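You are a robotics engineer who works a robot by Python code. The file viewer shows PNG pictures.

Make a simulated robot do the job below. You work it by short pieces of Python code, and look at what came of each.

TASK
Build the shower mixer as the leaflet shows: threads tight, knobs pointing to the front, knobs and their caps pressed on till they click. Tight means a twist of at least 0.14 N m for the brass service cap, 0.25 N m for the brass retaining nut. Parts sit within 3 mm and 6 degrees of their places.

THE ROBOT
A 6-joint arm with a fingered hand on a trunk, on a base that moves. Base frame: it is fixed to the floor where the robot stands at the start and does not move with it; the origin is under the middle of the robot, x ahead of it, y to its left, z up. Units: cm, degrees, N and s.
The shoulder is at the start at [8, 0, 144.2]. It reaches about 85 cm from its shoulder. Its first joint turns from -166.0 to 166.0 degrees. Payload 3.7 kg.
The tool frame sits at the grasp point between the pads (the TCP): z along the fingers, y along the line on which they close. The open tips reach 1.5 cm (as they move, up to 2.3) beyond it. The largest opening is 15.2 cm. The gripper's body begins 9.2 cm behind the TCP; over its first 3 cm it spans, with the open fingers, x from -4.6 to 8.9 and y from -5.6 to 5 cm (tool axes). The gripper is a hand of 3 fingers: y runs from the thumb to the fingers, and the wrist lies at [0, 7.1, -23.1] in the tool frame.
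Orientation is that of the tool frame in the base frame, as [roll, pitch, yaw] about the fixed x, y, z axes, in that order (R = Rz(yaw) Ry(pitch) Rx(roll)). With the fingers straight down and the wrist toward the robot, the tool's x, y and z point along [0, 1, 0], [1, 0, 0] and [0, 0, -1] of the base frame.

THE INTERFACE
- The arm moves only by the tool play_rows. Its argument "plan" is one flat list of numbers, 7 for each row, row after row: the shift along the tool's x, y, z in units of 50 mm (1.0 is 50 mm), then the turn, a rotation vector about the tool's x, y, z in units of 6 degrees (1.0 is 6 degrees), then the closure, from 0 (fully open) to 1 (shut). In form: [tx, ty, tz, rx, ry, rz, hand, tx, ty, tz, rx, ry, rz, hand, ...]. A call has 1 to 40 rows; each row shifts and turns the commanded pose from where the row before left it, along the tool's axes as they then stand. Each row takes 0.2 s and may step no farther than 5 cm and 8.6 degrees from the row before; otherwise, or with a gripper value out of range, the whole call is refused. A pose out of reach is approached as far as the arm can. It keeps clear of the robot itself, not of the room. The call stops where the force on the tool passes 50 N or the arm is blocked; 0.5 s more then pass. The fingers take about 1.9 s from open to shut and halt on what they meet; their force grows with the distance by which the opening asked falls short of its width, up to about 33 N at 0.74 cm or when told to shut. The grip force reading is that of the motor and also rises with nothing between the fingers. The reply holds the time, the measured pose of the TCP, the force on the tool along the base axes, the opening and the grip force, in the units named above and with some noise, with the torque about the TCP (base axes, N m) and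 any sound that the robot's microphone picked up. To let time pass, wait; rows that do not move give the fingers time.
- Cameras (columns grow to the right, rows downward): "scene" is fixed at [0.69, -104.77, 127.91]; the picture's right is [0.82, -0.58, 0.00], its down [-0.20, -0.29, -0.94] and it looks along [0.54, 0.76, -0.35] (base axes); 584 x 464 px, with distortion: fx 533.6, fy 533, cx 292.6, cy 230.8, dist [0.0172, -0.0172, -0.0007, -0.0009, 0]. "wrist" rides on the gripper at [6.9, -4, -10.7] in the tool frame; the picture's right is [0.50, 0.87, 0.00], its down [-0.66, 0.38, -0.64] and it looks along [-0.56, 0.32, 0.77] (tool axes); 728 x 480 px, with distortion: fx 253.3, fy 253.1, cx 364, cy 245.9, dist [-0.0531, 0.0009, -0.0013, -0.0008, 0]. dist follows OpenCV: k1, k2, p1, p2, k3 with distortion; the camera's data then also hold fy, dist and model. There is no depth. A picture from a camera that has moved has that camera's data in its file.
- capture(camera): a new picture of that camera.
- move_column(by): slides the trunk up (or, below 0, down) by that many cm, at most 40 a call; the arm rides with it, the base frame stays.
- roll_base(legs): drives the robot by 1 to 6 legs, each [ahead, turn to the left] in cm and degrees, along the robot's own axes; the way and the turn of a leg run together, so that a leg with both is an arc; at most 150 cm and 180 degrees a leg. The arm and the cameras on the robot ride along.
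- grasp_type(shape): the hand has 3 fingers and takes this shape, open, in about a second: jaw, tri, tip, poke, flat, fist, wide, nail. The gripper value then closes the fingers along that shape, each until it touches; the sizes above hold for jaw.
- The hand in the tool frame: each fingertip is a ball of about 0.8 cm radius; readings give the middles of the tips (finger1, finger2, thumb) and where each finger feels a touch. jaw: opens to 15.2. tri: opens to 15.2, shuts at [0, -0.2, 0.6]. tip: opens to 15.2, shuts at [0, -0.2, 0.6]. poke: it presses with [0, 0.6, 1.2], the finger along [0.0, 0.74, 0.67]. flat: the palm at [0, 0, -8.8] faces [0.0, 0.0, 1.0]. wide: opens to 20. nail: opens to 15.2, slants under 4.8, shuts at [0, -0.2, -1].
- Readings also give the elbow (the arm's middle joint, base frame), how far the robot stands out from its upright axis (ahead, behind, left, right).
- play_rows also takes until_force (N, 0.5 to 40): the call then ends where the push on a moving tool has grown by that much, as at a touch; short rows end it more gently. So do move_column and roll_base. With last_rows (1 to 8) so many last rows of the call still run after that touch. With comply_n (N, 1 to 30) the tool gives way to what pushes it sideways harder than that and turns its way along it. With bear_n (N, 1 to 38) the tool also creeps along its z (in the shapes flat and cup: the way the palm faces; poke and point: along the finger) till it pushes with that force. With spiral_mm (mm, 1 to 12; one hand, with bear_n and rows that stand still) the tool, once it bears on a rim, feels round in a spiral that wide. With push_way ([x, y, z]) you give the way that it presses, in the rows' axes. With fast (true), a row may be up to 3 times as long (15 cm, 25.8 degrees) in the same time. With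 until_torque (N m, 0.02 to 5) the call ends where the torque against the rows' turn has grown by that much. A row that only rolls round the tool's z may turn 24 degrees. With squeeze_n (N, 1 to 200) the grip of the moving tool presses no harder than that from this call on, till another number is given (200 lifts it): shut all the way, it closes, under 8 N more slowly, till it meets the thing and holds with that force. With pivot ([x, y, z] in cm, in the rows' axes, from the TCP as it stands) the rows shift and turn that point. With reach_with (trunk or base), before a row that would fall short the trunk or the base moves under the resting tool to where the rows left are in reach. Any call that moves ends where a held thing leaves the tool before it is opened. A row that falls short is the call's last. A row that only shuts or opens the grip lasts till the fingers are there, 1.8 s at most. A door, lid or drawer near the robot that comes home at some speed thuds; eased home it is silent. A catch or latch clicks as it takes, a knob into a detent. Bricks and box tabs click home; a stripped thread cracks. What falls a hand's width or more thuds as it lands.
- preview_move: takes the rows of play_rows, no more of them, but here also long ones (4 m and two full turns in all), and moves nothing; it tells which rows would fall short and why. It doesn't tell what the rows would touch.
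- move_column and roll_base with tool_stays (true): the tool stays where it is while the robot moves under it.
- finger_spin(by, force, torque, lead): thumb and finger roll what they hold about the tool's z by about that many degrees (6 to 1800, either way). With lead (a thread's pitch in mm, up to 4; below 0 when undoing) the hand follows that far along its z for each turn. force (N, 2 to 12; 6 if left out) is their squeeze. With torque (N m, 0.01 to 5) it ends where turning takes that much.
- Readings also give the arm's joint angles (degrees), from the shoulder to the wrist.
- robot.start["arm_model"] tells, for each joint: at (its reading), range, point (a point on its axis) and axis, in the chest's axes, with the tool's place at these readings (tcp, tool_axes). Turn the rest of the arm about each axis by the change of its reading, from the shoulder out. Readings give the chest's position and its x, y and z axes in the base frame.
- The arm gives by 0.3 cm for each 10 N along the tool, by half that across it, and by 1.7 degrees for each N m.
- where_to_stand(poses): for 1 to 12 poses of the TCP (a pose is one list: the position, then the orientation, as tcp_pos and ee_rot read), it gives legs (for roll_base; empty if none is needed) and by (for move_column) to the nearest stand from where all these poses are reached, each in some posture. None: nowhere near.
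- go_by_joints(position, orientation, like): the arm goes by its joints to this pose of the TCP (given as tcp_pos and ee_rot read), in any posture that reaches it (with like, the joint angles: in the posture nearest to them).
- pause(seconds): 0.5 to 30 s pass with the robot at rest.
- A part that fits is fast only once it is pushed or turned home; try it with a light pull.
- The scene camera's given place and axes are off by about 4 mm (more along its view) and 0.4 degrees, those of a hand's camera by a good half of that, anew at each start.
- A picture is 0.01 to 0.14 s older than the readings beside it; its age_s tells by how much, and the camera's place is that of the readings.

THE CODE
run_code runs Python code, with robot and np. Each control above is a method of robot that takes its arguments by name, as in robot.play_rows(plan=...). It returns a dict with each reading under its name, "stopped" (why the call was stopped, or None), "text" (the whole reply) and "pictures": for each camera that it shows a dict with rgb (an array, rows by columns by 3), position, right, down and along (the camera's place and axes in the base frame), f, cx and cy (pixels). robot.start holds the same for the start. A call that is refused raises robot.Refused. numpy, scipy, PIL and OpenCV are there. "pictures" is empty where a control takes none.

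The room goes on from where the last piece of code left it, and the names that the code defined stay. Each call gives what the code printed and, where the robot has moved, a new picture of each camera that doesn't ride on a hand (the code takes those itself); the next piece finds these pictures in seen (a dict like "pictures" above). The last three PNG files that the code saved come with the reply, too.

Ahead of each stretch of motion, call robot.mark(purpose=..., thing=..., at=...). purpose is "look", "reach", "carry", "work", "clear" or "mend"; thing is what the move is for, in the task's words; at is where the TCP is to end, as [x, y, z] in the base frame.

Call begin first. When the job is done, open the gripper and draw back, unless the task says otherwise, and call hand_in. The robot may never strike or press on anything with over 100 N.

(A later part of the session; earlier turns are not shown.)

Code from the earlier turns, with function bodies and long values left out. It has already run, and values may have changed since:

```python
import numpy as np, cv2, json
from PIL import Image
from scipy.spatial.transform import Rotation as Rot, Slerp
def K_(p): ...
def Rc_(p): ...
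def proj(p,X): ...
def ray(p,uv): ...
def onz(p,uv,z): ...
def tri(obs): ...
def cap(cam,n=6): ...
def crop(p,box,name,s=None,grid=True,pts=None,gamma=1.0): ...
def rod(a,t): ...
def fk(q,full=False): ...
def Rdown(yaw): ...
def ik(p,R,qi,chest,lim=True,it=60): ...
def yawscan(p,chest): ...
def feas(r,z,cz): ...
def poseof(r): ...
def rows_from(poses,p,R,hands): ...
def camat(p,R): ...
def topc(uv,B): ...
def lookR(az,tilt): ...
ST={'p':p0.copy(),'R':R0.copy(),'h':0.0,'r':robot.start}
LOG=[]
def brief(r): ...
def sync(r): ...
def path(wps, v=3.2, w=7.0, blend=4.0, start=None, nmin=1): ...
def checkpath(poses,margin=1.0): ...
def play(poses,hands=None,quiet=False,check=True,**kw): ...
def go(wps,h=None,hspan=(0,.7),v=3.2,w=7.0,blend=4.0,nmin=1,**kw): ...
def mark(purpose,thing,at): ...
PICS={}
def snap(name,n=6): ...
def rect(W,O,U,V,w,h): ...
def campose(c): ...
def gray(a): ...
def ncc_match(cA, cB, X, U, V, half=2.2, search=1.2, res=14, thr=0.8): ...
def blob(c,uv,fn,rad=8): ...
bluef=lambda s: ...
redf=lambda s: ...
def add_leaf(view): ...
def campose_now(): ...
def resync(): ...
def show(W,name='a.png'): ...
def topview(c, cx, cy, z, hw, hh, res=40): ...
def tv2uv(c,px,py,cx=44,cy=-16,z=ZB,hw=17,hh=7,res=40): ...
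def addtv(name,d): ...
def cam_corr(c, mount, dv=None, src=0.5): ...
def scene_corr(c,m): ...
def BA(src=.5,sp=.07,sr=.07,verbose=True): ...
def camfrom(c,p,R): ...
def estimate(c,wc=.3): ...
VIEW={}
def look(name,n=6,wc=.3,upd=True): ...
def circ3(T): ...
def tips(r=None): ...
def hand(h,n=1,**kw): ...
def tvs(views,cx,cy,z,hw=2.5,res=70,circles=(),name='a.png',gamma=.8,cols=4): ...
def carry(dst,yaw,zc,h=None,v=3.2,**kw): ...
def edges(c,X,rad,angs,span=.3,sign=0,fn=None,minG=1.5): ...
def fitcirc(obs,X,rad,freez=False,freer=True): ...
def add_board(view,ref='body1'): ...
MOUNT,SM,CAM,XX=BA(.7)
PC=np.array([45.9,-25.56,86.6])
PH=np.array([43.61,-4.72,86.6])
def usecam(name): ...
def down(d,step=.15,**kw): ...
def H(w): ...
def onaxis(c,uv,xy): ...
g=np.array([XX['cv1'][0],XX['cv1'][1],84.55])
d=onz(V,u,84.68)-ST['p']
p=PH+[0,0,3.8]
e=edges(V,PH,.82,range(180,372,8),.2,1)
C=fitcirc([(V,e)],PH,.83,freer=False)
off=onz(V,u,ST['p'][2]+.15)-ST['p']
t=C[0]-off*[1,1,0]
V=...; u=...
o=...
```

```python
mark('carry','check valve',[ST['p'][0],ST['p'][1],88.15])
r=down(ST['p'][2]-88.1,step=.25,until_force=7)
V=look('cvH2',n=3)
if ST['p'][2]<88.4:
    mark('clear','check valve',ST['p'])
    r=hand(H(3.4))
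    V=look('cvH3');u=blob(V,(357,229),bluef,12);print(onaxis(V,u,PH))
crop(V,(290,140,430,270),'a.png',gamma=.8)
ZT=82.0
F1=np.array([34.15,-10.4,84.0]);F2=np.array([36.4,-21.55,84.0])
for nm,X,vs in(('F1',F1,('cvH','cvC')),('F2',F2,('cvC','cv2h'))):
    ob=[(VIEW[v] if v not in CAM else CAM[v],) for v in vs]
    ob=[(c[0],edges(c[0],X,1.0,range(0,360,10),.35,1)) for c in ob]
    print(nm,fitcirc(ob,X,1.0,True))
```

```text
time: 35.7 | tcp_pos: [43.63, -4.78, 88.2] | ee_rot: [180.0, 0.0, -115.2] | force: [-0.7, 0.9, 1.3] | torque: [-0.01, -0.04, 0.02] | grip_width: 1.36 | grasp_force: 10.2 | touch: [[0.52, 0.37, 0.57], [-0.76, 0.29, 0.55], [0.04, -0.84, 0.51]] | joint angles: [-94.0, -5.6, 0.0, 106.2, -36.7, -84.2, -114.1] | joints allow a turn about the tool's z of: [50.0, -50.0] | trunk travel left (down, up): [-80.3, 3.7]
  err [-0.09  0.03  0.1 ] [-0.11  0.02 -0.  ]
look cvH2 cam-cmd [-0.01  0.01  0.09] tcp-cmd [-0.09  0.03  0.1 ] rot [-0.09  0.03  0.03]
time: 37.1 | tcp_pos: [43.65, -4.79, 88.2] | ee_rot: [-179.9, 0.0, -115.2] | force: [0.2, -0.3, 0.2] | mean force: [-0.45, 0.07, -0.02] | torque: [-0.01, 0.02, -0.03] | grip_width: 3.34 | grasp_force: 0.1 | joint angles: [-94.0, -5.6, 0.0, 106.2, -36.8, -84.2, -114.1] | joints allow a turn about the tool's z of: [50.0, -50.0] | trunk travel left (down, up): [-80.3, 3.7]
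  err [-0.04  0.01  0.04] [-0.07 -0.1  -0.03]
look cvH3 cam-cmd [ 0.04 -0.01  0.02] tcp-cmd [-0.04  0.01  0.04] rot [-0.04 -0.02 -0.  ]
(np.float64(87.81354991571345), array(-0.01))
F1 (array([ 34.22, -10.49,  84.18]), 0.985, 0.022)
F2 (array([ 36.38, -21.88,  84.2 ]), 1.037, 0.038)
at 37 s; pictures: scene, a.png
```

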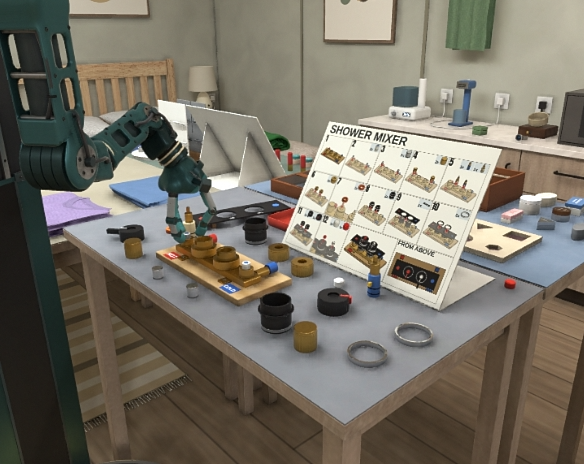

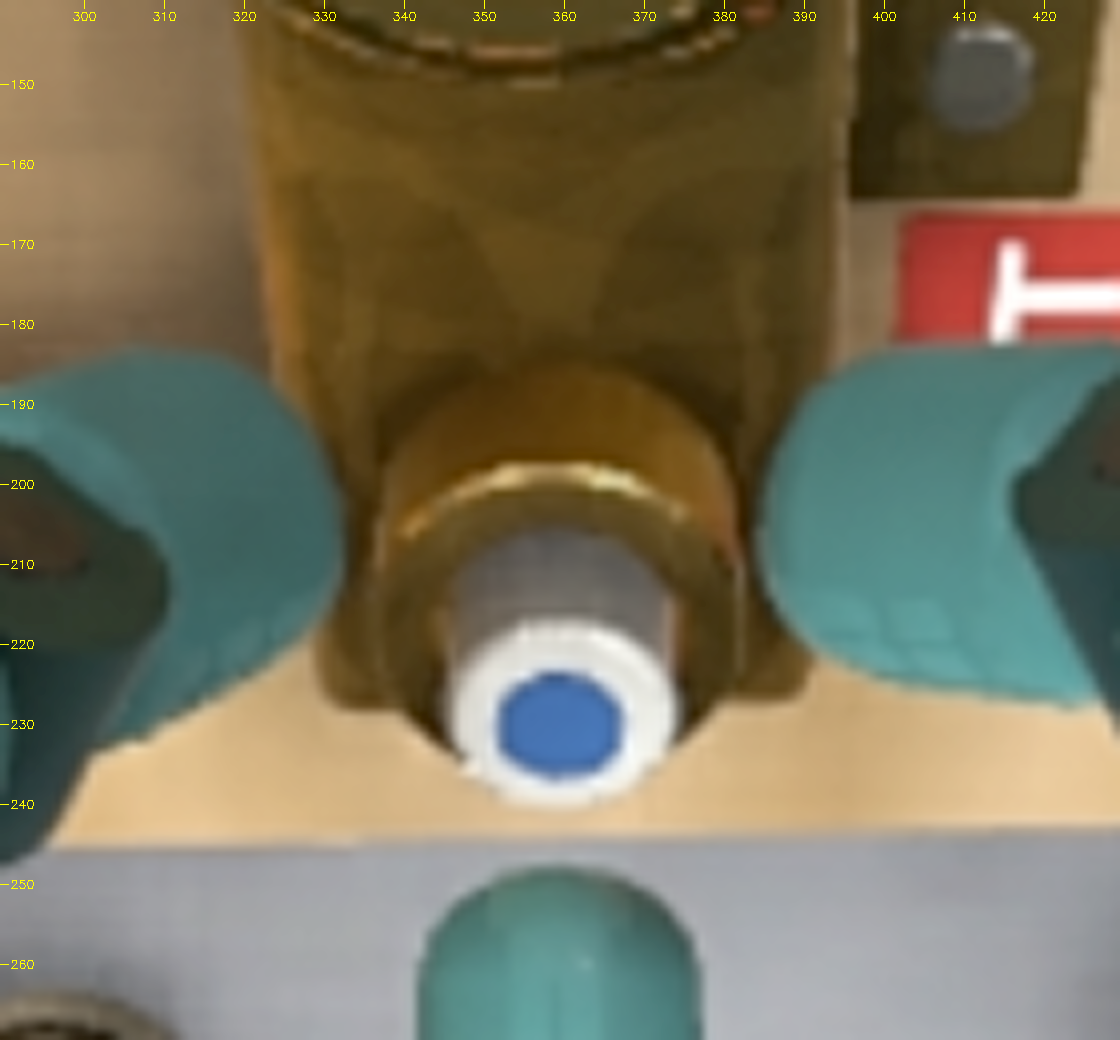

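```python
F1=np.array([34.22,-10.49,84.18]);F2=np.array([36.38,-21.88,84.2])
def pv(poses):
    t=robot.preview_move(plan=rows_from(poses[:40],ST['p'],ST['R'],[ST['h']]*len(poses[:40])))['text'].split('\n')[0]; print('preview:',t); return t.startswith('every')
g=np.array([F1[0],F1[1],84.15])
ps=path([(ST['p']+[0,0,2.6],ST['R']),([g[0],g[1],89.5],Rdown(245)),(g,Rdown(245))],blend=2.5);print(checkpath(ps));ok=pv(ps)
pv([(np.array([F2[0],F2[1],90.]),Rdown(215)),(np.array([F2[0],F2[1],84.]),Rdown(215))])
if ok:
    mark('reach','filter',g)
    r=play(ps)
    V=look('f1g',n=4);crop(V,(290,140,430,290),'a.png',gamma=.8)
    print(fitcirc([(V,edges(V,F1,1.0,range(0,360,10),.3,1))],F1,1.0),ST['p'])
```

```text
(np.float64(24.4), (4, array([-100.,  -22.,  123.,  -38.,  -88., -109.])))
preview: every row is in reach
preview: every row is in reach
time: 39.1 | tcp_pos: [34.37, -10.61, 84.26] | ee_rot: [-179.9, 0.0, -115.2] | force: [0.2, 0.8, -0.2] | torque: [0.02, 0.02, 0.03] | grip_width: 3.4 | grasp_force: 0.1 | joint angles: [-101.6, -23.3, 0.0, 111.5, -39.3, -79.2, -100.3] | joints allow a turn about the tool's z of: [60.0, -50.0] | trunk travel left (down, up): [-80.3, 3.7]
  err [ 0.15 -0.12  0.11] [-0.04 -0.09 -0.2 ]
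look f1g cam-cmd [ 0.07 -0.11 -0.11] tcp-cmd [ 0.15 -0.12  0.11] rot [-0.03 -0.03 -0.12]
(array([ 34.25, -10.31,  84.18]), 0.998, 0.029) [ 34.29 -10.57  84.13]
at 39 s; pictures: scene, a.png
```

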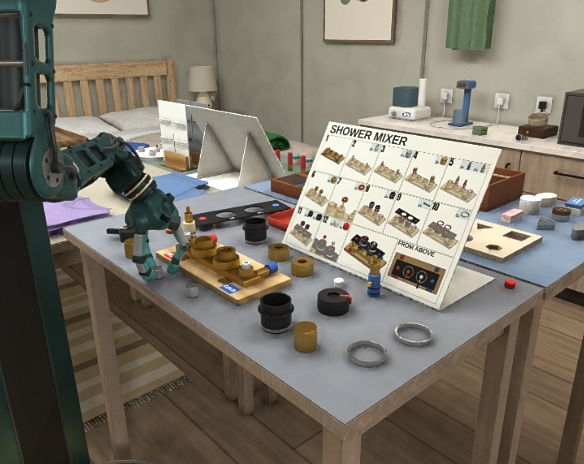

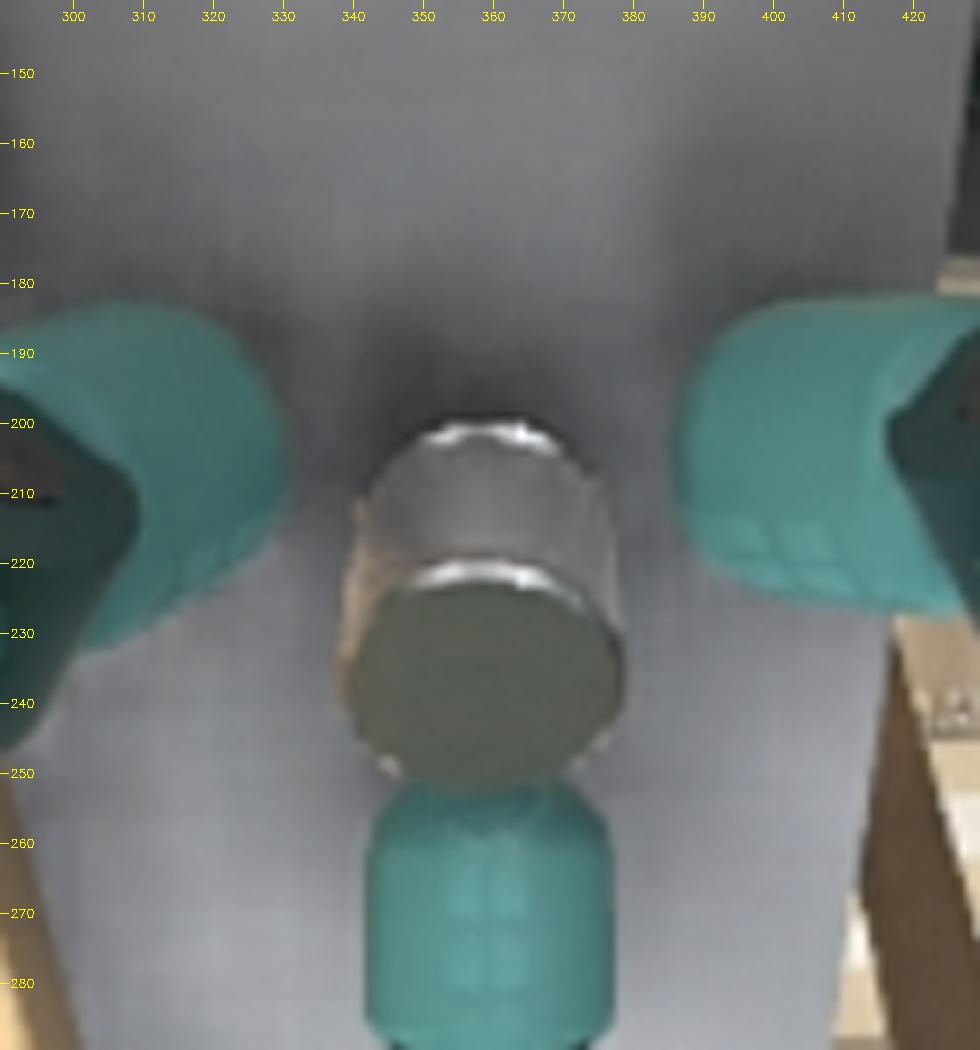

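```python
for z in(81.9,82.0,82.1): print(z,onz(V,(359,199.3),z))
for z in(84.0,84.1,84.2,84.3): print(z,onz(V,(359,220),z),onz(V,(359,253.3),z),onz(V,(337.5,236),z),onz(V,(379,236),z))
for v in('cvH','cvC','f1g'):
    c=CAM.get(v,VIEW.get(v)); print(v,[fitcirc([(c,edges(c,[34.22,-10.4,z],1.0,range(0,360,10),.3,1))],[34.22,-10.4,z],1.0) for z in (84.0,84.2)])
```

```text
81.9 [ 34.32 -11.29  81.9 ]
82.0 [ 34.33 -11.34  82.  ]
82.1 [ 34.33 -11.4   82.1 ]
84.0 [ 34.3 -11.3  84. ] [34.13 -9.09 84.  ] [ 35.35 -10.2   84.  ] [ 33.18 -10.39  84.  ]
84.1 [ 34.3  -11.37  84.1 ] [34.14 -9.17 84.1 ] [ 35.34 -10.28  84.1 ] [ 33.19 -10.46  84.1 ]
84.2 [ 34.31 -11.44  84.2 ] [34.14 -9.26 84.2 ] [ 35.34 -10.36  84.2 ] [ 33.21 -10.54  84.2 ]
84.3 [ 34.31 -11.51  84.3 ] [34.15 -9.35 84.3 ] [ 35.33 -10.43  84.3 ] [ 33.22 -10.61  84.3 ]
cvH [(array([ 34.1 , -10.47,  84.  ]), 0.99, 0.008), (array([ 34.22, -10.49,  84.2 ]), 0.978, 0.008)]
cvC [(array([ 34.17, -10.25,  84.  ]), 1.019, 0.026), (array([ 34.26, -10.51,  84.2 ]), 0.998, 0.035)]
f1g [(array([ 34.25, -10.18,  84.  ]), 1.01, 0.031), (array([ 34.25, -10.3 ,  84.2 ]), 1.011, 0.034)]
at 39 s; pictures: none, as the robot has not moved
```

```python
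g=ST['p']+[-.04,.15,0]
r=play([(g,ST['R'])]*2,[ST['h'],1],squeeze_n=10);tips()
V=look('f1c',n=4);crop(V,(290,140,430,290),'b.png',gamma=.8)
print(fitcirc([(V,edges(V,[34.25,-10.4,84.1],1.0,range(0,360,10),.3,1))],[34.25,-10.4,84.1],1.0),ST['p'])
p=np.array([PH[0],PH[1],90.9])
mark('carry','filter',p)
r=carry(p,245,92,blend=2.5);tips()
V=look('f1H');crop(V,(290,140,430,290),'a.png',gamma=.8)
```

```text
time: 40.4 | tcp_pos: [34.07, -10.51, 84.07] | ee_rot: [-179.9, 0.0, -115.2] | force: [-1.2, 0.8, 1.3] | torque: [0.0, 0.03, 0.02] | grip_width: 1.82 | grasp_force: 9.8 | touch: [[0.77, 0.55, 0.65], [-0.85, 0.54, 0.6], [-0.01, -1.22, 0.59]] | joint angles: [-101.9, -23.2, 0.0, 111.4, -39.4, -79.4, -100.1] | joints allow a turn about the tool's z of: [50.0, -50.0] | trunk travel left (down, up): [-80.3, 3.7]
  err [-0.18 -0.09 -0.06] [-0.01 -0.06 -0.08]
tips [[1.33, 0.83, 0.58], [-1.31, 0.81, 0.62], [-0.03, -1.85, 0.6]] centre [ 0.02 -0.19] dia 1.72
look f1c cam-cmd [-0.03 -0.08 -0.26] tcp-cmd [-0.18 -0.09 -0.06] rot [0.02 0.01 0.04]
(array([ 34.28, -10.41,  84.1 ]), 1.03, 0.029) [ 34.19 -10.48  84.  ]
time: 42.4 | tcp_pos: [43.68, -4.76, 90.97] | ee_rot: [180.0, 0.0, -115.2] | force: [-0.7, -0.3, -0.5] | torque: [-0.01, -0.01, 0.02] | grip_width: 1.83 | grasp_force: 10.0 | touch: [[0.78, 0.49, 0.55], [-0.87, 0.52, 0.61], [-0.02, -1.19, 0.44]] | joint angles: [-94.3, -5.1, 0.0, 111.7, -36.6, -89.3, -117.5] | joints allow a turn about the tool's z of: [40.0, -50.0] | trunk travel left (down, up): [-80.3, 3.7]
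  err [ 0.07 -0.04  0.07] [-0.  -0.  -0.2]
tips [[1.33, 0.83, 0.58], [-1.31, 0.81, 0.62], [-0.03, -1.85, 0.6]] centre [ 0.02 -0.19] dia 1.72
look f1H cam-cmd [-0.04  0.01 -0.03] tcp-cmd [ 0.07 -0.04  0.07] rot [ 0.02 -0.01 -0.12]
at 42 s; pictures: scene, b.png, a.png
```

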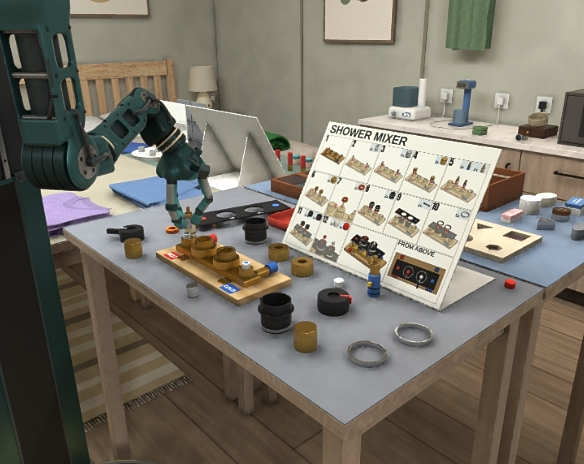

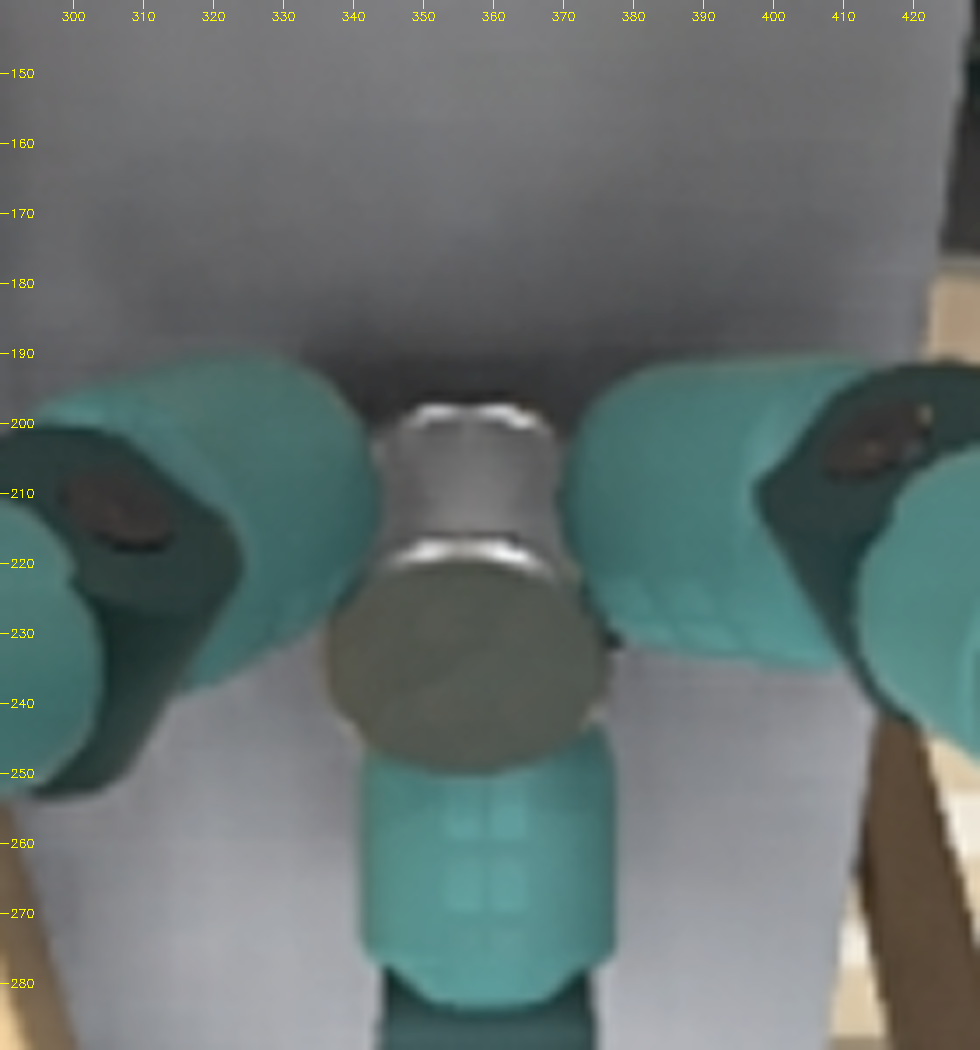

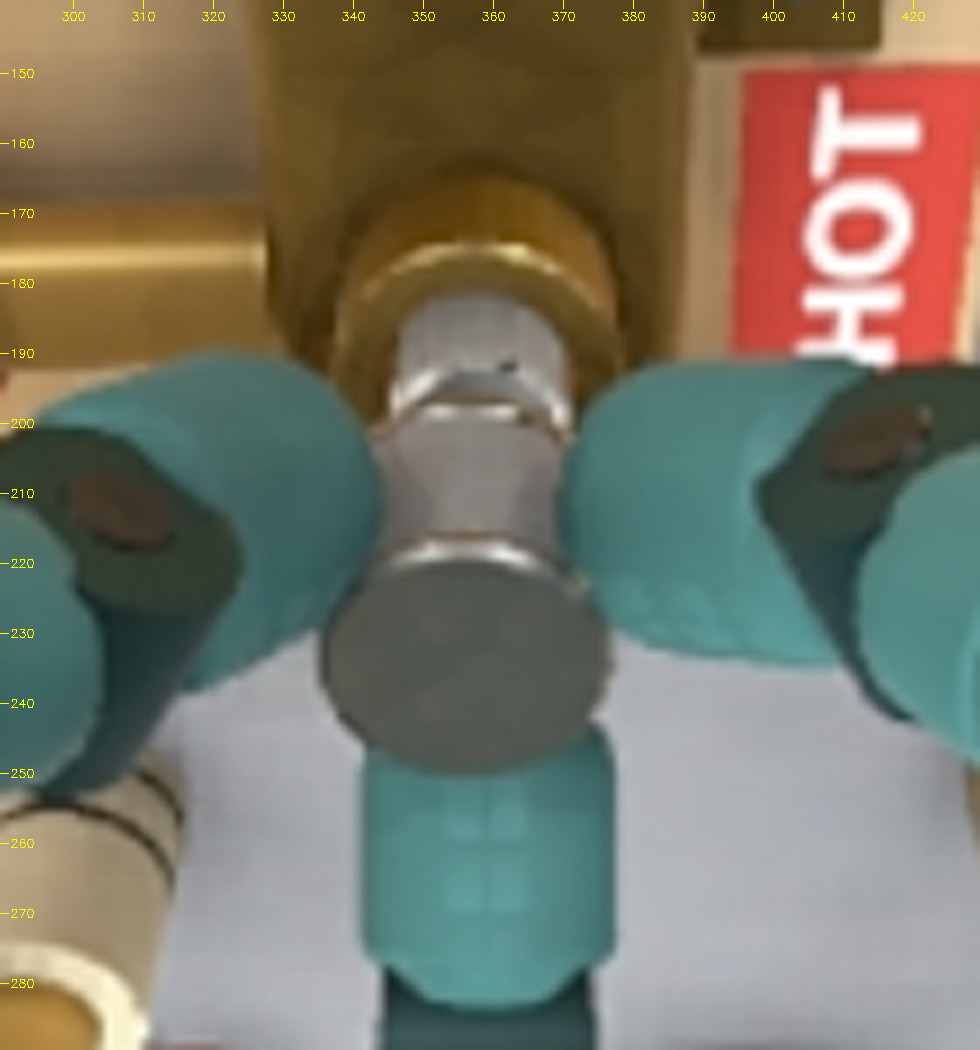

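```python
def inhand():
    c,_=circ3(ST['r']['fingertips']); return ST['R']@np.array([c[0],c[1]+.05,0])
e=edges(V,PH,.8,range(200,345,8),.2,-1);C=fitcirc([(V,e)],PH,.79,freer=False);print(C,inhand())
t=(C[0]+PH)/2-inhand()
mark('carry','filter',[t[0],t[1],88.6])
r=go([([t[0],t[1],90.2],Rdown(245)),([t[0],t[1],88.3],Rdown(245))],v=.5,blend=.3,until_force=4)
V=look('f1H2',n=3,wc=.1);crop(V,(290,140,430,290),'a.png',gamma=.8);print(ST['p'])
```

```text
(array([43.68, -4.74, 86.6 ]), 0.79, 0.02) [ 0.12 -0.08 -0.  ]
time: 44.1 | tcp_pos: [43.57, -4.65, 88.57] | ee_rot: [-179.8, 0.0, -114.7] | force: [-0.8, 0.3, 4.8] | torque: [0.01, 0.01, 0.01] | grip_width: 1.84 | grasp_force: 10.3 | touch: [[0.83, 0.51, 0.64], [-0.78, 0.57, 0.62], [0.05, -1.16, 0.47]] | joint angles: [-94.5, -5.7, 0.0, 107.0, -36.7, -84.8, -114.4] | joints allow a turn about the tool's z of: [50.0, -50.0] | trunk travel left (down, up): [-80.3, 3.7]
  err [0.05 0.   0.27] [-0.08 -0.18  0.3 ]
look f1H2 cam-cmd [-0.1   0.06  0.17] tcp-cmd [0.05 0.   0.27] rot [ 0.02 -0.09  0.31]
[43.48 -4.62 88.48]
at 44 s; pictures: scene, a.png
```

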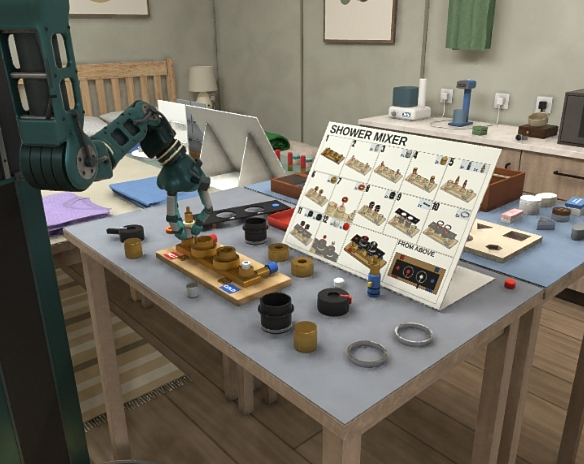

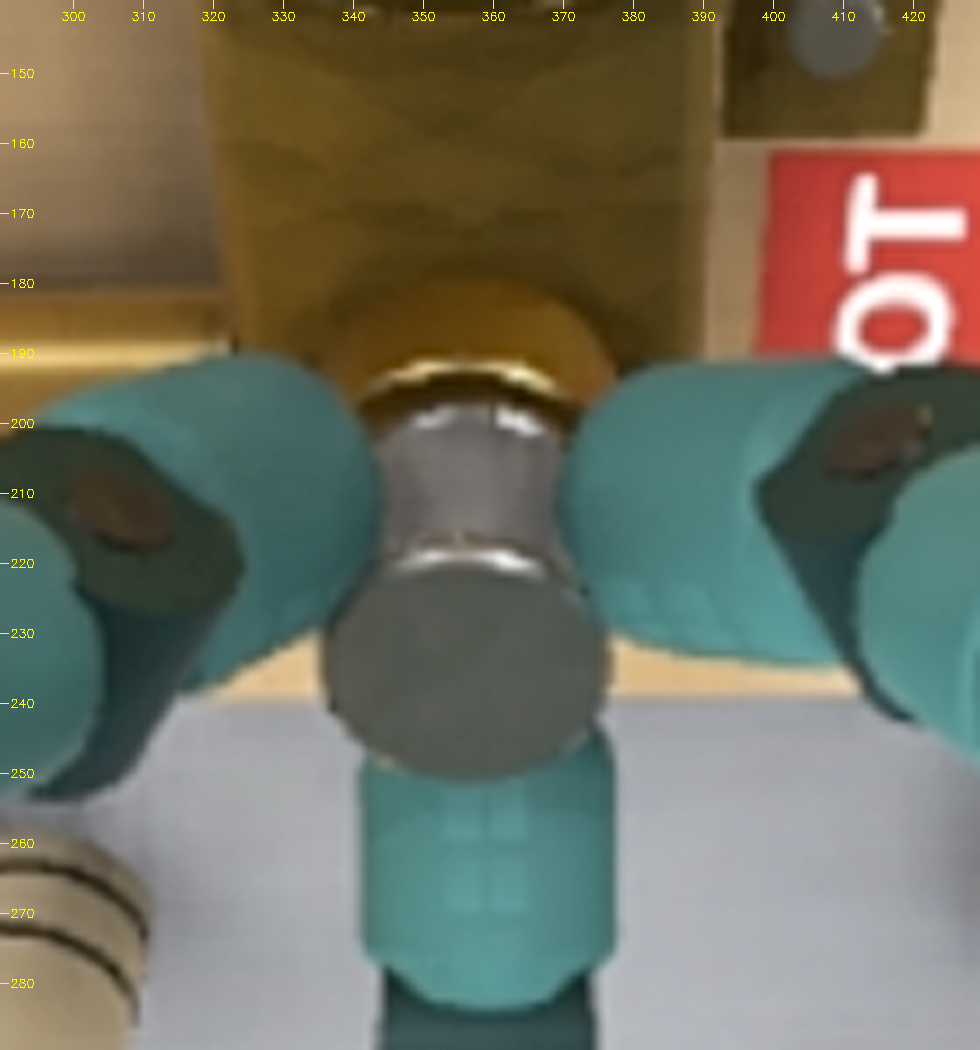

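```python
ST['p'],ST['R']=PICS['f1H2']['cmd']
c=CAM['cvC'];F2=fitcirc([(c,edges(c,[36.35,-21.65,84.05],1.0,range(0,360,10),.3,1))],[36.35,-21.65,84.05],1.0)[0];print(F2)
mark('clear','filter',ST['p']+[0,0,3])
r=hand(H(3.5),quiet=True)
g=np.array([F2[0],F2[1],84.05])
mark('reach','filter',g)
r=go([(ST['p']+[0,0,3.2],ST['R']),([g[0]+.3,g[1]+1,91],Rdown(218)),(g+[0,0,3],Rdown(215)),(g,Rdown(215))],blend=2.5)
V=look('f2g',n=3);C=fitcirc([(V,edges(V,F2,1.0,range(0,360,10),.3,1))],F2,1.0);print(C,ST['p'])
assert np.linalg.norm((C[0]-ST['p'])[:2])<.35
r=hand(1,squeeze_n=10);tips()
p=np.array([PC[0],PC[1],90.7])
mark('carry','filter',p)
r=carry(p,215,91.8,blend=2.5)
V=look('f2C');crop(V,(290,140,430,290),'a.png',gamma=.8)
e=edges(V,PC,.8,range(170,315,8),.2,-1);C=fitcirc([(V,e)],PC,.79,freer=False);print(C,inhand())
```

```text
[ 36.33 -21.75  84.05]
time: 47.6 | tcp_pos: [36.31, -21.73, 84.17] | ee_rot: [-179.9, 0.1, -144.8] | force: [0.1, 0.7, 0.3] | torque: [0.01, 0.01, 0.01] | grip_width: 3.47 | grasp_force: 0.0 | joint angles: [-65.9, -24.7, 0.0, 112.5, -38.5, -74.9, -104.7] | joints allow a turn about the tool's z of: [60.0, -40.0] | trunk travel left (down, up): [-80.3, 3.7]
  err [-0.02  0.02  0.12] [-0.02 -0.14  0.2 ]
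look f2g cam-cmd [-0.2   0.02 -0.01] tcp-cmd [-0.02  0.02  0.12] rot [ 0.04 -0.13  0.15]
(array([ 36.39, -21.73,  84.05]), 1.035, 0.057) [ 36.23 -21.74  84.07]
time: 48.9 | tcp_pos: [36.33, -21.74, 84.2] | ee_rot: [-179.9, 0.1, -144.8] | force: [0.2, -0.1, -0.1] | mean force: [0.01, -0.1, 0.3] | torque: [-0.06, 0.0, 0.01] | grip_width: 1.75 | grasp_force: 10.1 | touch: [[0.87, 0.54, 0.63], [-0.87, 0.48, 0.61], [0.05, -1.2, 0.67]] | joint angles: [-65.9, -24.7, 0.0, 112.6, -38.6, -74.9, -104.7] | joints allow a turn about the tool's z of: [60.0, -40.0] | trunk travel left (down, up): [-80.3, 3.7]
  err [ 0.1  -0.    0.13] [-0.07 -0.01  0.05]
tips [[1.39, 0.82, 0.55], [-1.32, 0.78, 0.65], [-0.05, -1.59, 0.64]] centre [ 0.05 -0.01] dia 1.56
time: 51.0 | tcp_pos: [46.07, -25.46, 90.93] | ee_rot: [-180.0, 0.1, -144.9] | force: [0.0, 0.1, 0.2] | torque: [0.0, -0.05, 0.0] | grip_width: 1.77 | grasp_force: 10.9 | touch: [[0.81, 0.65, 0.57], [-0.97, 0.47, 0.59], [0.1, -1.06, 0.41]] | joint angles: [-51.3, -9.0, 0.0, 115.2, -32.0, -81.6, -127.7] | joints allow a turn about the tool's z of: [50.0, -30.0] | trunk travel left (down, up): [-80.3, 3.7]
  err [0.17 0.1  0.23] [ 0.06 -0.08  0.1 ]
look f2C cam-cmd [ 0.2  -0.11  0.09] tcp-cmd [0.17 0.1  0.23] rot [ 0.03 -0.11  0.08]
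(array([ 45.8 , -25.66,  86.6 ]), 0.79, 0.012) [-0.06  0.   -0.  ]
at 51 s; pictures: scene, a.png
```

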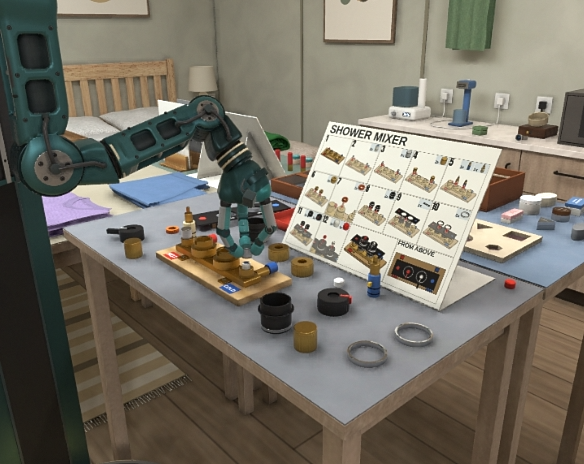

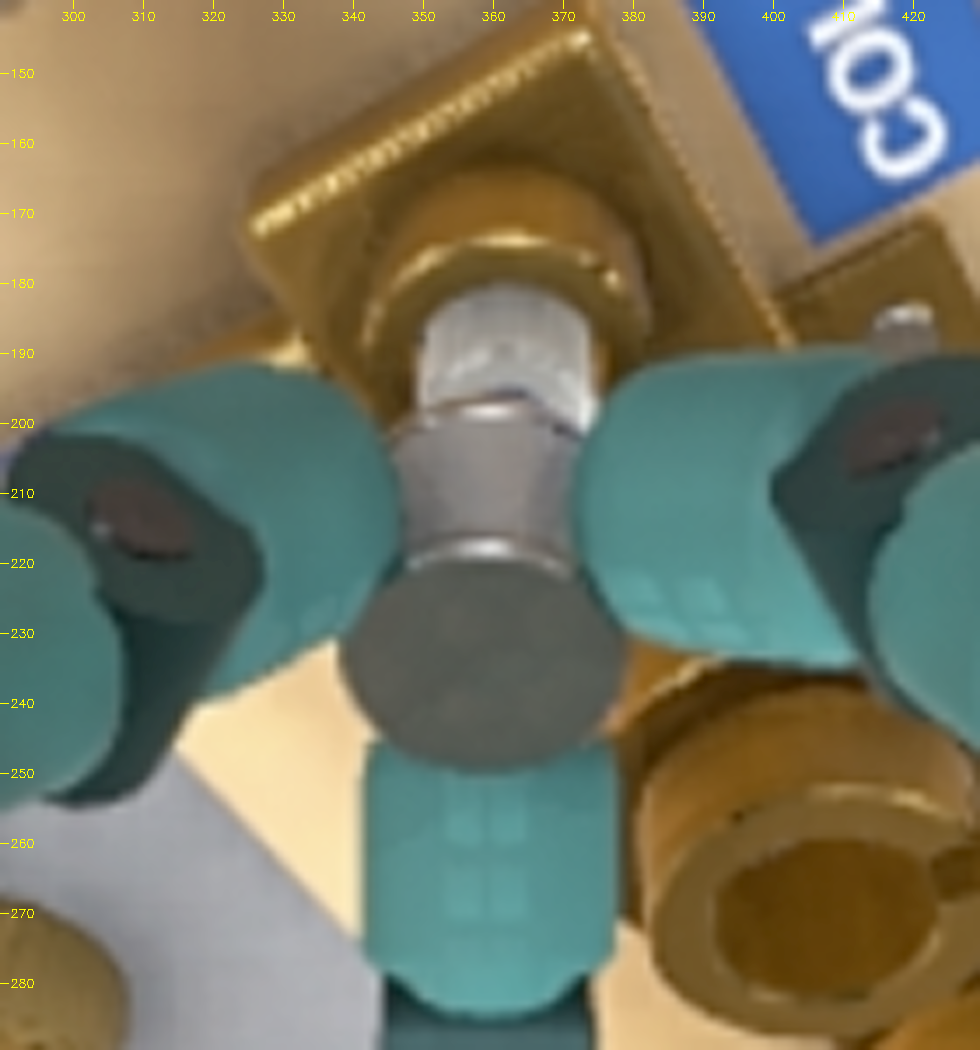

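```python
t=(C[0]*.65+PC*.35)-inhand()
mark('carry','filter',[t[0],t[1],88.6])
r=go([([t[0],t[1],90.2],Rdown(215)),([t[0],t[1],88.4],Rdown(215))],v=.5,blend=.3,until_force=4)
V=look('f2C2',n=3,upd=False);crop(V,(290,140,430,290),'a.png',gamma=.8);print(ST['p'])
SC=CAM['S']
o=[tvs(['body1','S','f1g'],33.8,1.3,85.5,name=None,hw=3,res=70,cols=3),tvs(['start','S','f2g'],43.2,-47.7,85.5,name=None,hw=3,res=70,cols=3)]
Image.fromarray(np.vstack(o)).save('b.png')
```

```text
time: 53.2 | tcp_pos: [46.16, -25.52, 88.66] | ee_rot: [-179.7, 0.2, -144.8] | force: [0.4, 0.8, 0.8] | torque: [-0.02, -0.03, -0.01] | grip_width: 1.82 | grasp_force: 9.9 | touch: [[0.98, 0.61, 0.53], [-0.84, 0.5, 0.6], [-0.05, -1.06, 0.56]] | joint angles: [-51.3, -9.6, 0.0, 111.1, -32.5, -77.5, -125.1] | joints allow a turn about the tool's z of: [60.0, -30.0] | trunk travel left (down, up): [-80.3, 3.7] | stopped in row 7: the force on the tool changed by as much as was asked; the commanded pose now lies on the row's line, as far along as the tool got
  err [0.27 0.11 0.26] [-0.13 -0.34  0.2 ]
look f2C2 cam-cmd [-0.32 -0.05 -0.1 ] tcp-cmd [0. 0. 0.] rot [0.08 0.02 0.  ]
[ 46.16 -25.52  88.66]
at 53 s; pictures: scene, a.png, b.png
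```

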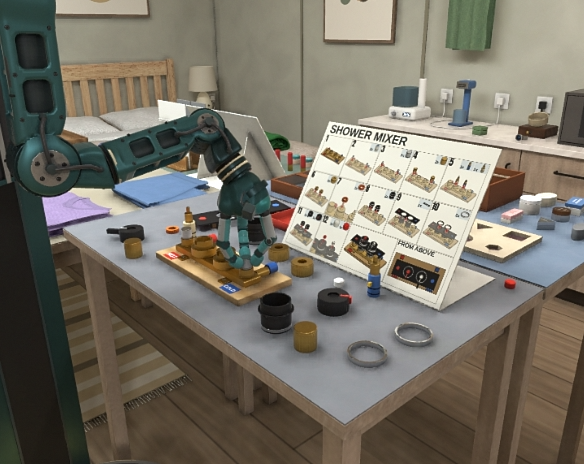

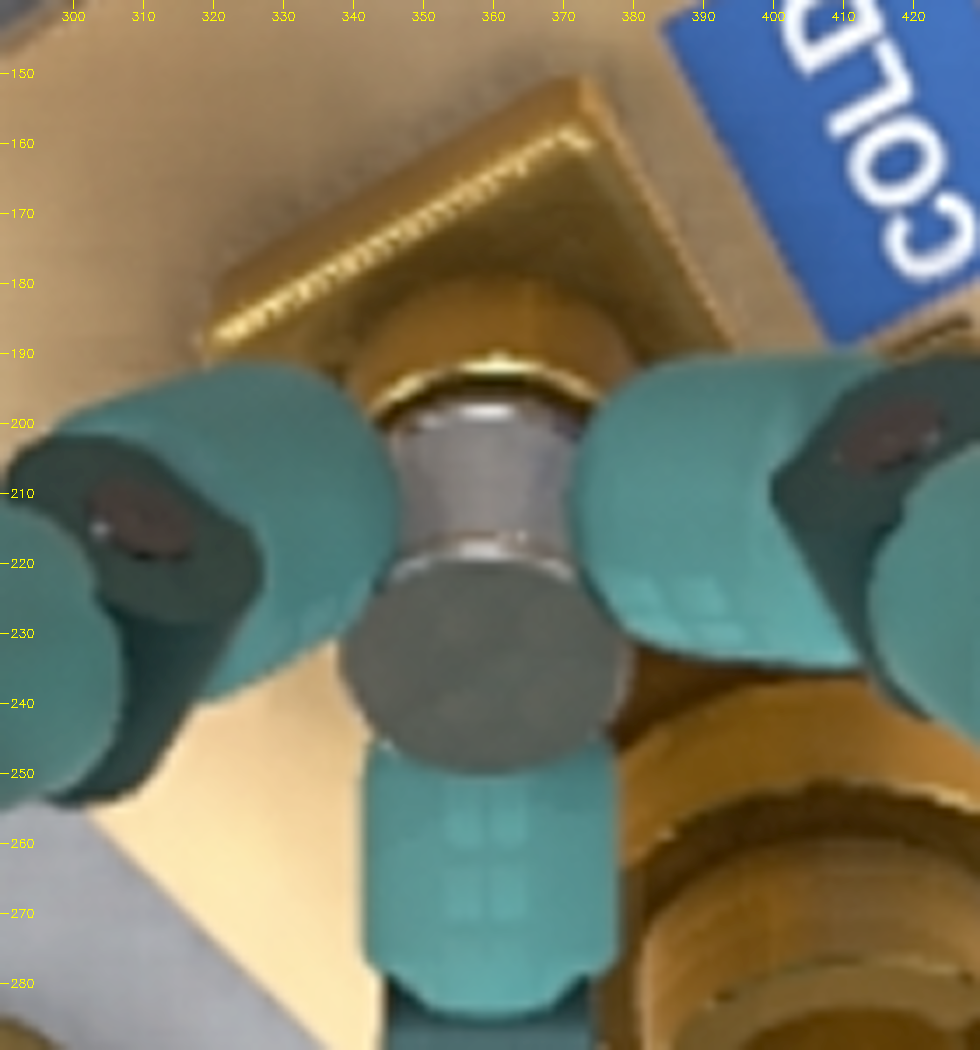

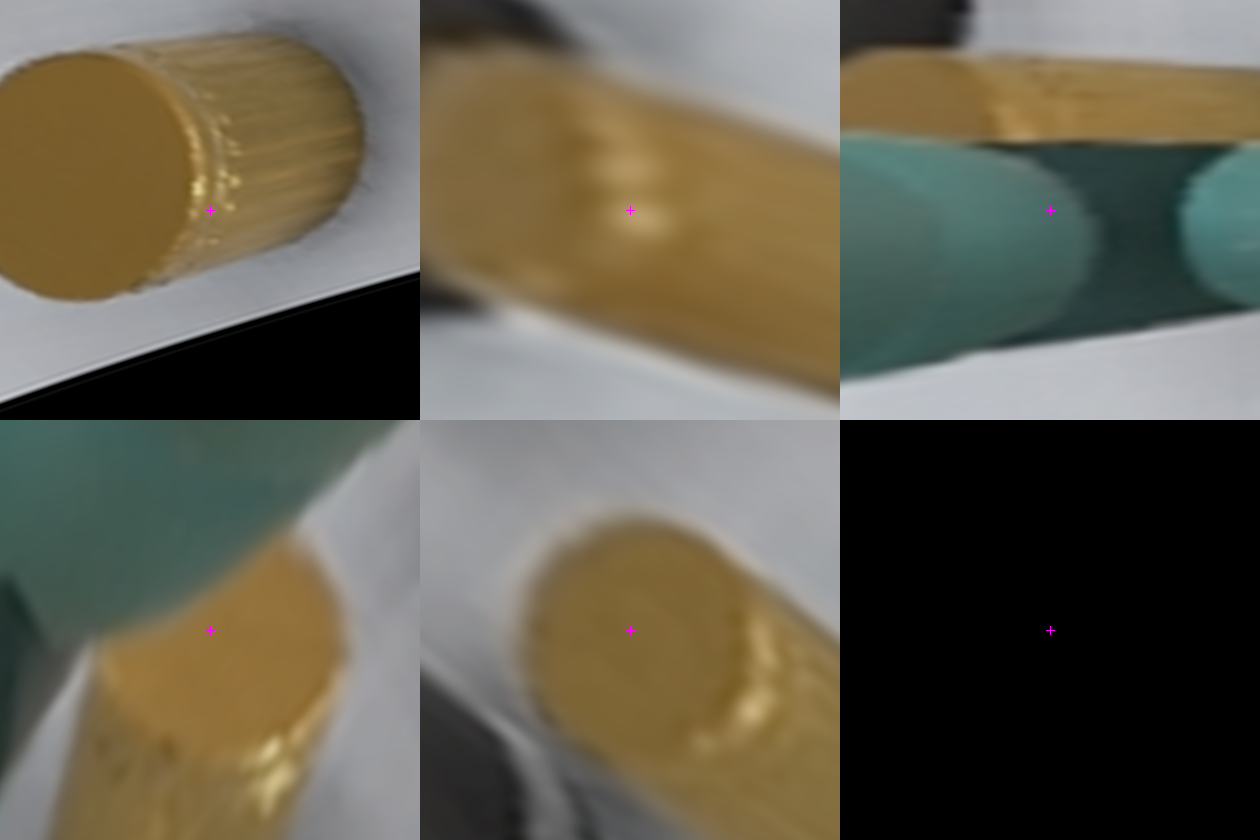

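```python
def estimate(c,wc=.3):
    pc,Rc=campose(c); pm,Rm=c['meas']; pk,Rk=c['cmd']; w=np.array([.72*(1-wc),.28*(1-wc),wc+1e-9])
    return w[0]*pc+w[1]*pm+w[2]*pk,Rot.from_matrix([Rc,Rm,Rk]).mean(w).as_matrix()
def play(poses,hands=None,quiet=False,check=True,**kw):
    if hands is None: hands=[ST['h']]*len(poses)
    if check:
        c=checkpath(poses)
        if c[0]<0: raise Exception('path check: '+str(c))
    r=None
    for i in range(0,len(poses),40):
        seg=[(ST['p'],ST['R'])]+list(poses[i:i+40])
        rows=rows_from(poses[i:i+40],ST['p'],ST['R'],hands[i:i+40])
        r=robot.play_rows(plan=rows,**kw); ST['r']=r; LOG.append(r)
        ST['h']=hands[i:i+40][-1]
        if r['stopped'] or any(k in kw for k in('bear_n','comply_n','spiral_mm')):
            pm,Rm=poseof(r); pc,Rc=campose_now(); pe=.28*pm+.72*pc; Re=Rot.from_matrix([Rm,Rc]).mean().as_matrix()
            if r['stopped'] and "row's line" in r['stopped']:
                best=None
                for (a,Ra),(b,Rb) in zip(seg[:-1],seg[1:]):
                    rv=Rot.from_matrix(Ra.T@Rb).as_rotvec()
                    for t in np.linspace(0,1,21):
                        x=a+(b-a)*t;Rx=Ra@Rot.from_rotvec(rv*t).as_matrix()
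                        d=np.linalg.norm(x-pe)**2+(np.degrees(Rot.from_matrix(Rx.T@Re).magnitude())*.5)**2
                        if best is None or d<best[0]: best=(d,x,Rx)
                ST['p'],ST['R']=best[1],best[2]
            else: ST['p'],ST['R']=pe,Re
        else: ST['p'],ST['R']=poses[i:i+40][-1]
        if r['stopped']: break
    if not quiet:
        pm,Rm=poseof(r); print(brief(r)); print('  ST',ST['p'],'yaw',round(yawof(ST['R']),1))
    return r
def yawof(R): return float(np.degrees(np.arctan2(R[1,0],R[0,0]))%360)
def brief(r):
    t=r['text'].split('\n'); skip=('fingertips','elbow','stands out','chest','shape','robot x','trunk travel')
    return ' | '.join(l for l in t if not l.startswith(skip))
ST['p']=np.array([t[0],t[1],88.58]);ST['R']=Rdown(215)
K1=np.array([43.1,-47.85,85.5]);K2=np.array([34.3,3.1,85.5])
mark('clear','filter',ST['p']+[0,0,3])
r=hand(H(3.5),quiet=True)
p=np.array([K1[0],K1[1],92.5])
mark('reach','brass service cap',p)
r=go([(ST['p']+[0,0,4],ST['R']),(p,Rdown(182))],h=H(9),hspan=(.25,1),blend=2.5)
r=robot.grasp_type(shape='tip');ST['r']=r;ST['h']=0;print(r['text'])
V=look('k1h');show(V)
print(fitcirc([(V,edges(V,K1,1.7,range(0,360,10),.3,0,fn=lambda s:s[...,0]-s[...,2]))],K1,1.7))
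tvs([V],*K1,hw=3,res=100,circles=[(K1[0],K1[1],1.75)],name='b.png');
```

```text
time: 56.9 | tcp_pos: [43.04, -47.99, 92.61] | ee_rot: [179.8, -0.3, -177.9] | force: [0.5, -0.5, -0.1] | torque: [0.02, -0.01, 0.03] | grip_width: 8.92 | grasp_force: 0.0 | joint angles: [-11.4, 6.0, 0.0, 102.6, -28.9, -80.9, -134.8] | joints allow a turn about the tool's z of: [60.0, -30.0]
  ST [ 43.1  -47.85  92.5 ] yaw 182.0
time: 57.8
tcp_pos: [43.09, -47.96, 92.59]
ee_rot: [179.9, -0.3, -177.8]
force: [0.6, 0.2, -0.3]
torque: [-0.01, 0.0, -0.02]
grip_width: 14.53
grasp_force: 0.0
shape: tip
fingertips: [[7.18, 4.17, 0.74], [-7.14, 4.2, 0.68], [-0.02, -8.29, 0.69]]
joint angles: [-11.6, 6.0, 0.0, 102.8, -29.0, -80.9, -134.7]
elbow: [22.86, -24.28, 110.84]
trunk travel left (down, up): [-80.3, 3.7]
robot x, y, heading: [12.81, -13.46, -51.4]
stands out: [53.9, 26.8, 30.4, 30.4]
chest position: [12.64, -13.32, 144.2]
chest axes: [[0.6214, -0.7835, 0.0], [0.7835, 0.6214, 0.0], [0.0, 0.0, 1.0]]
look k1h cam-cmd [0.01 0.09 0.05] tcp-cmd [-0.01 -0.11  0.09] rot [0.07 0.15 0.07]
(array([ 42.98, -47.86,  85.5 ]), 1.77, 0.007)
at 58 s; pictures: scene, a.png, b.png
```

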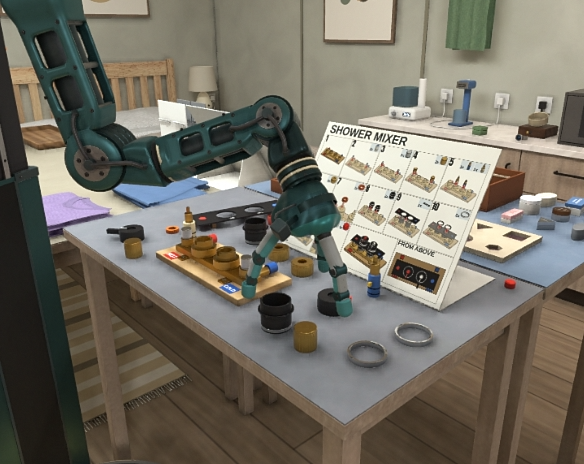

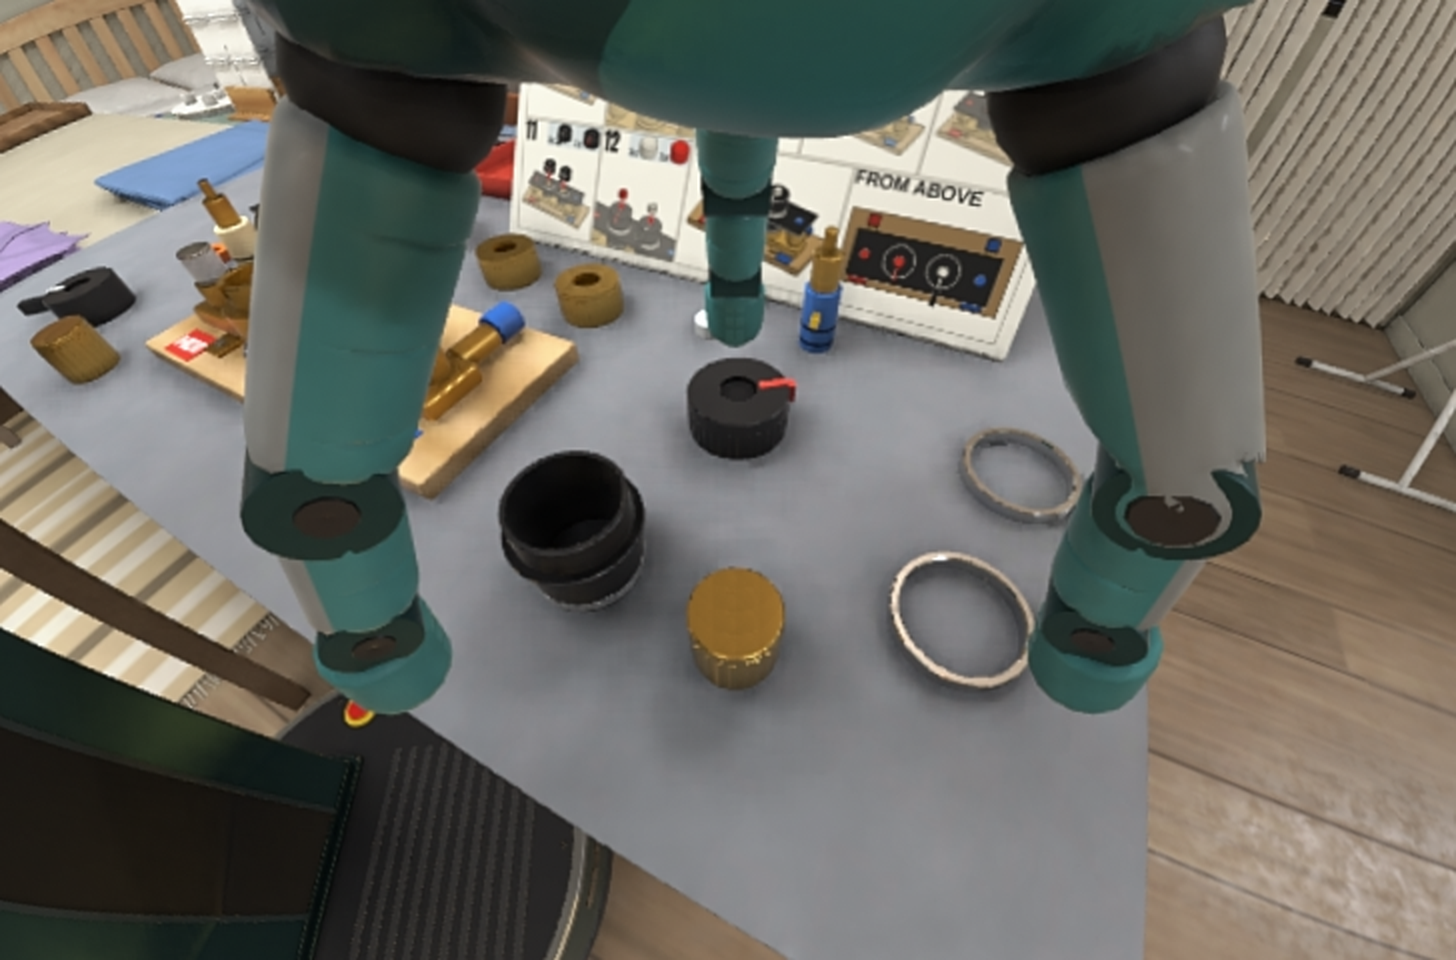

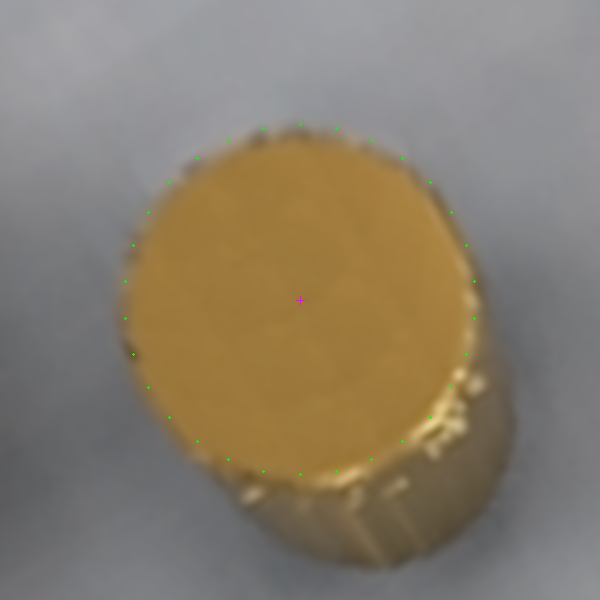

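```python
K1=np.array([43.0,-47.86,85.5])
g=np.array([K1[0],K1[1],85.05])
mark('reach','brass service cap',g)
r=go([(g,Rdown(182))],h=H(5.4),hspan=(0,.8),v=1.0);tips()
r=hand(1,squeeze_n=12);tips()
V=look('k1c',n=4);crop(V,(290,140,430,290),'b.png',gamma=.8)
print(fitcirc([(V,edges(V,K1,1.75,range(0,360,10),.3,0,fn=lambda s:s[...,0]-s[...,2]))],K1,1.7)[0]-ST['p'],inhand())
```

```text
time: 60.1 | tcp_pos: [43.2, -47.82, 85.14] | ee_rot: [-179.8, 0.1, -177.9] | force: [-0.3, 0.2, -0.1] | torque: [0.01, 0.0, -0.02] | grip_width: 5.81 | grasp_force: 2.7 | joint angles: [-11.6, 4.9, 0.0, 87.6, -31.4, -66.4, -126.0] | joints allow a turn about the tool's z of: [100.0, -30.0]
  ST [ 43.   -47.86  85.05] yaw 182.0
tips [[3.05, 1.7, 0.58], [-2.79, 1.66, 0.51], [0.02, -3.88, 0.64]] centre [ 0.14 -0.33] dia 5.5
time: 61.7 | tcp_pos: [43.19, -47.81, 85.13] | ee_rot: [-179.8, 0.1, -177.9] | force: [0.0, -1.0, 0.3] | mean force: [-0.05, 0.03, 0.21] | torque: [-0.02, 0.02, -0.03] | grip_width: 3.29 | grasp_force: 7.8 | touch: [[1.49, 0.79, 0.58], [-1.48, 0.92, 0.46], [-0.04, -1.89, 0.6]] | joint angles: [-11.6, 4.9, 0.0, 87.6, -31.4, -66.4, -126.0] | joints allow a turn about the tool's z of: [100.0, -30.0]
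  ST [ 43.   -47.86  85.05] yaw 182.0
tips [[1.88, 1.09, 0.54], [-1.98, 1.11, 0.49], [0.01, -2.46, 0.61]] centre [-0.06 -0.16] dia 3.01
look k1c cam-cmd [ 0.04  0.02 -0.02] tcp-cmd [0.19 0.05 0.08] rot [-0.1  -0.13  0.06]
[ 0.05 -0.06  0.45] [ 0.06 -0.11  0.  ]
at 62 s; pictures: scene, b.png
```

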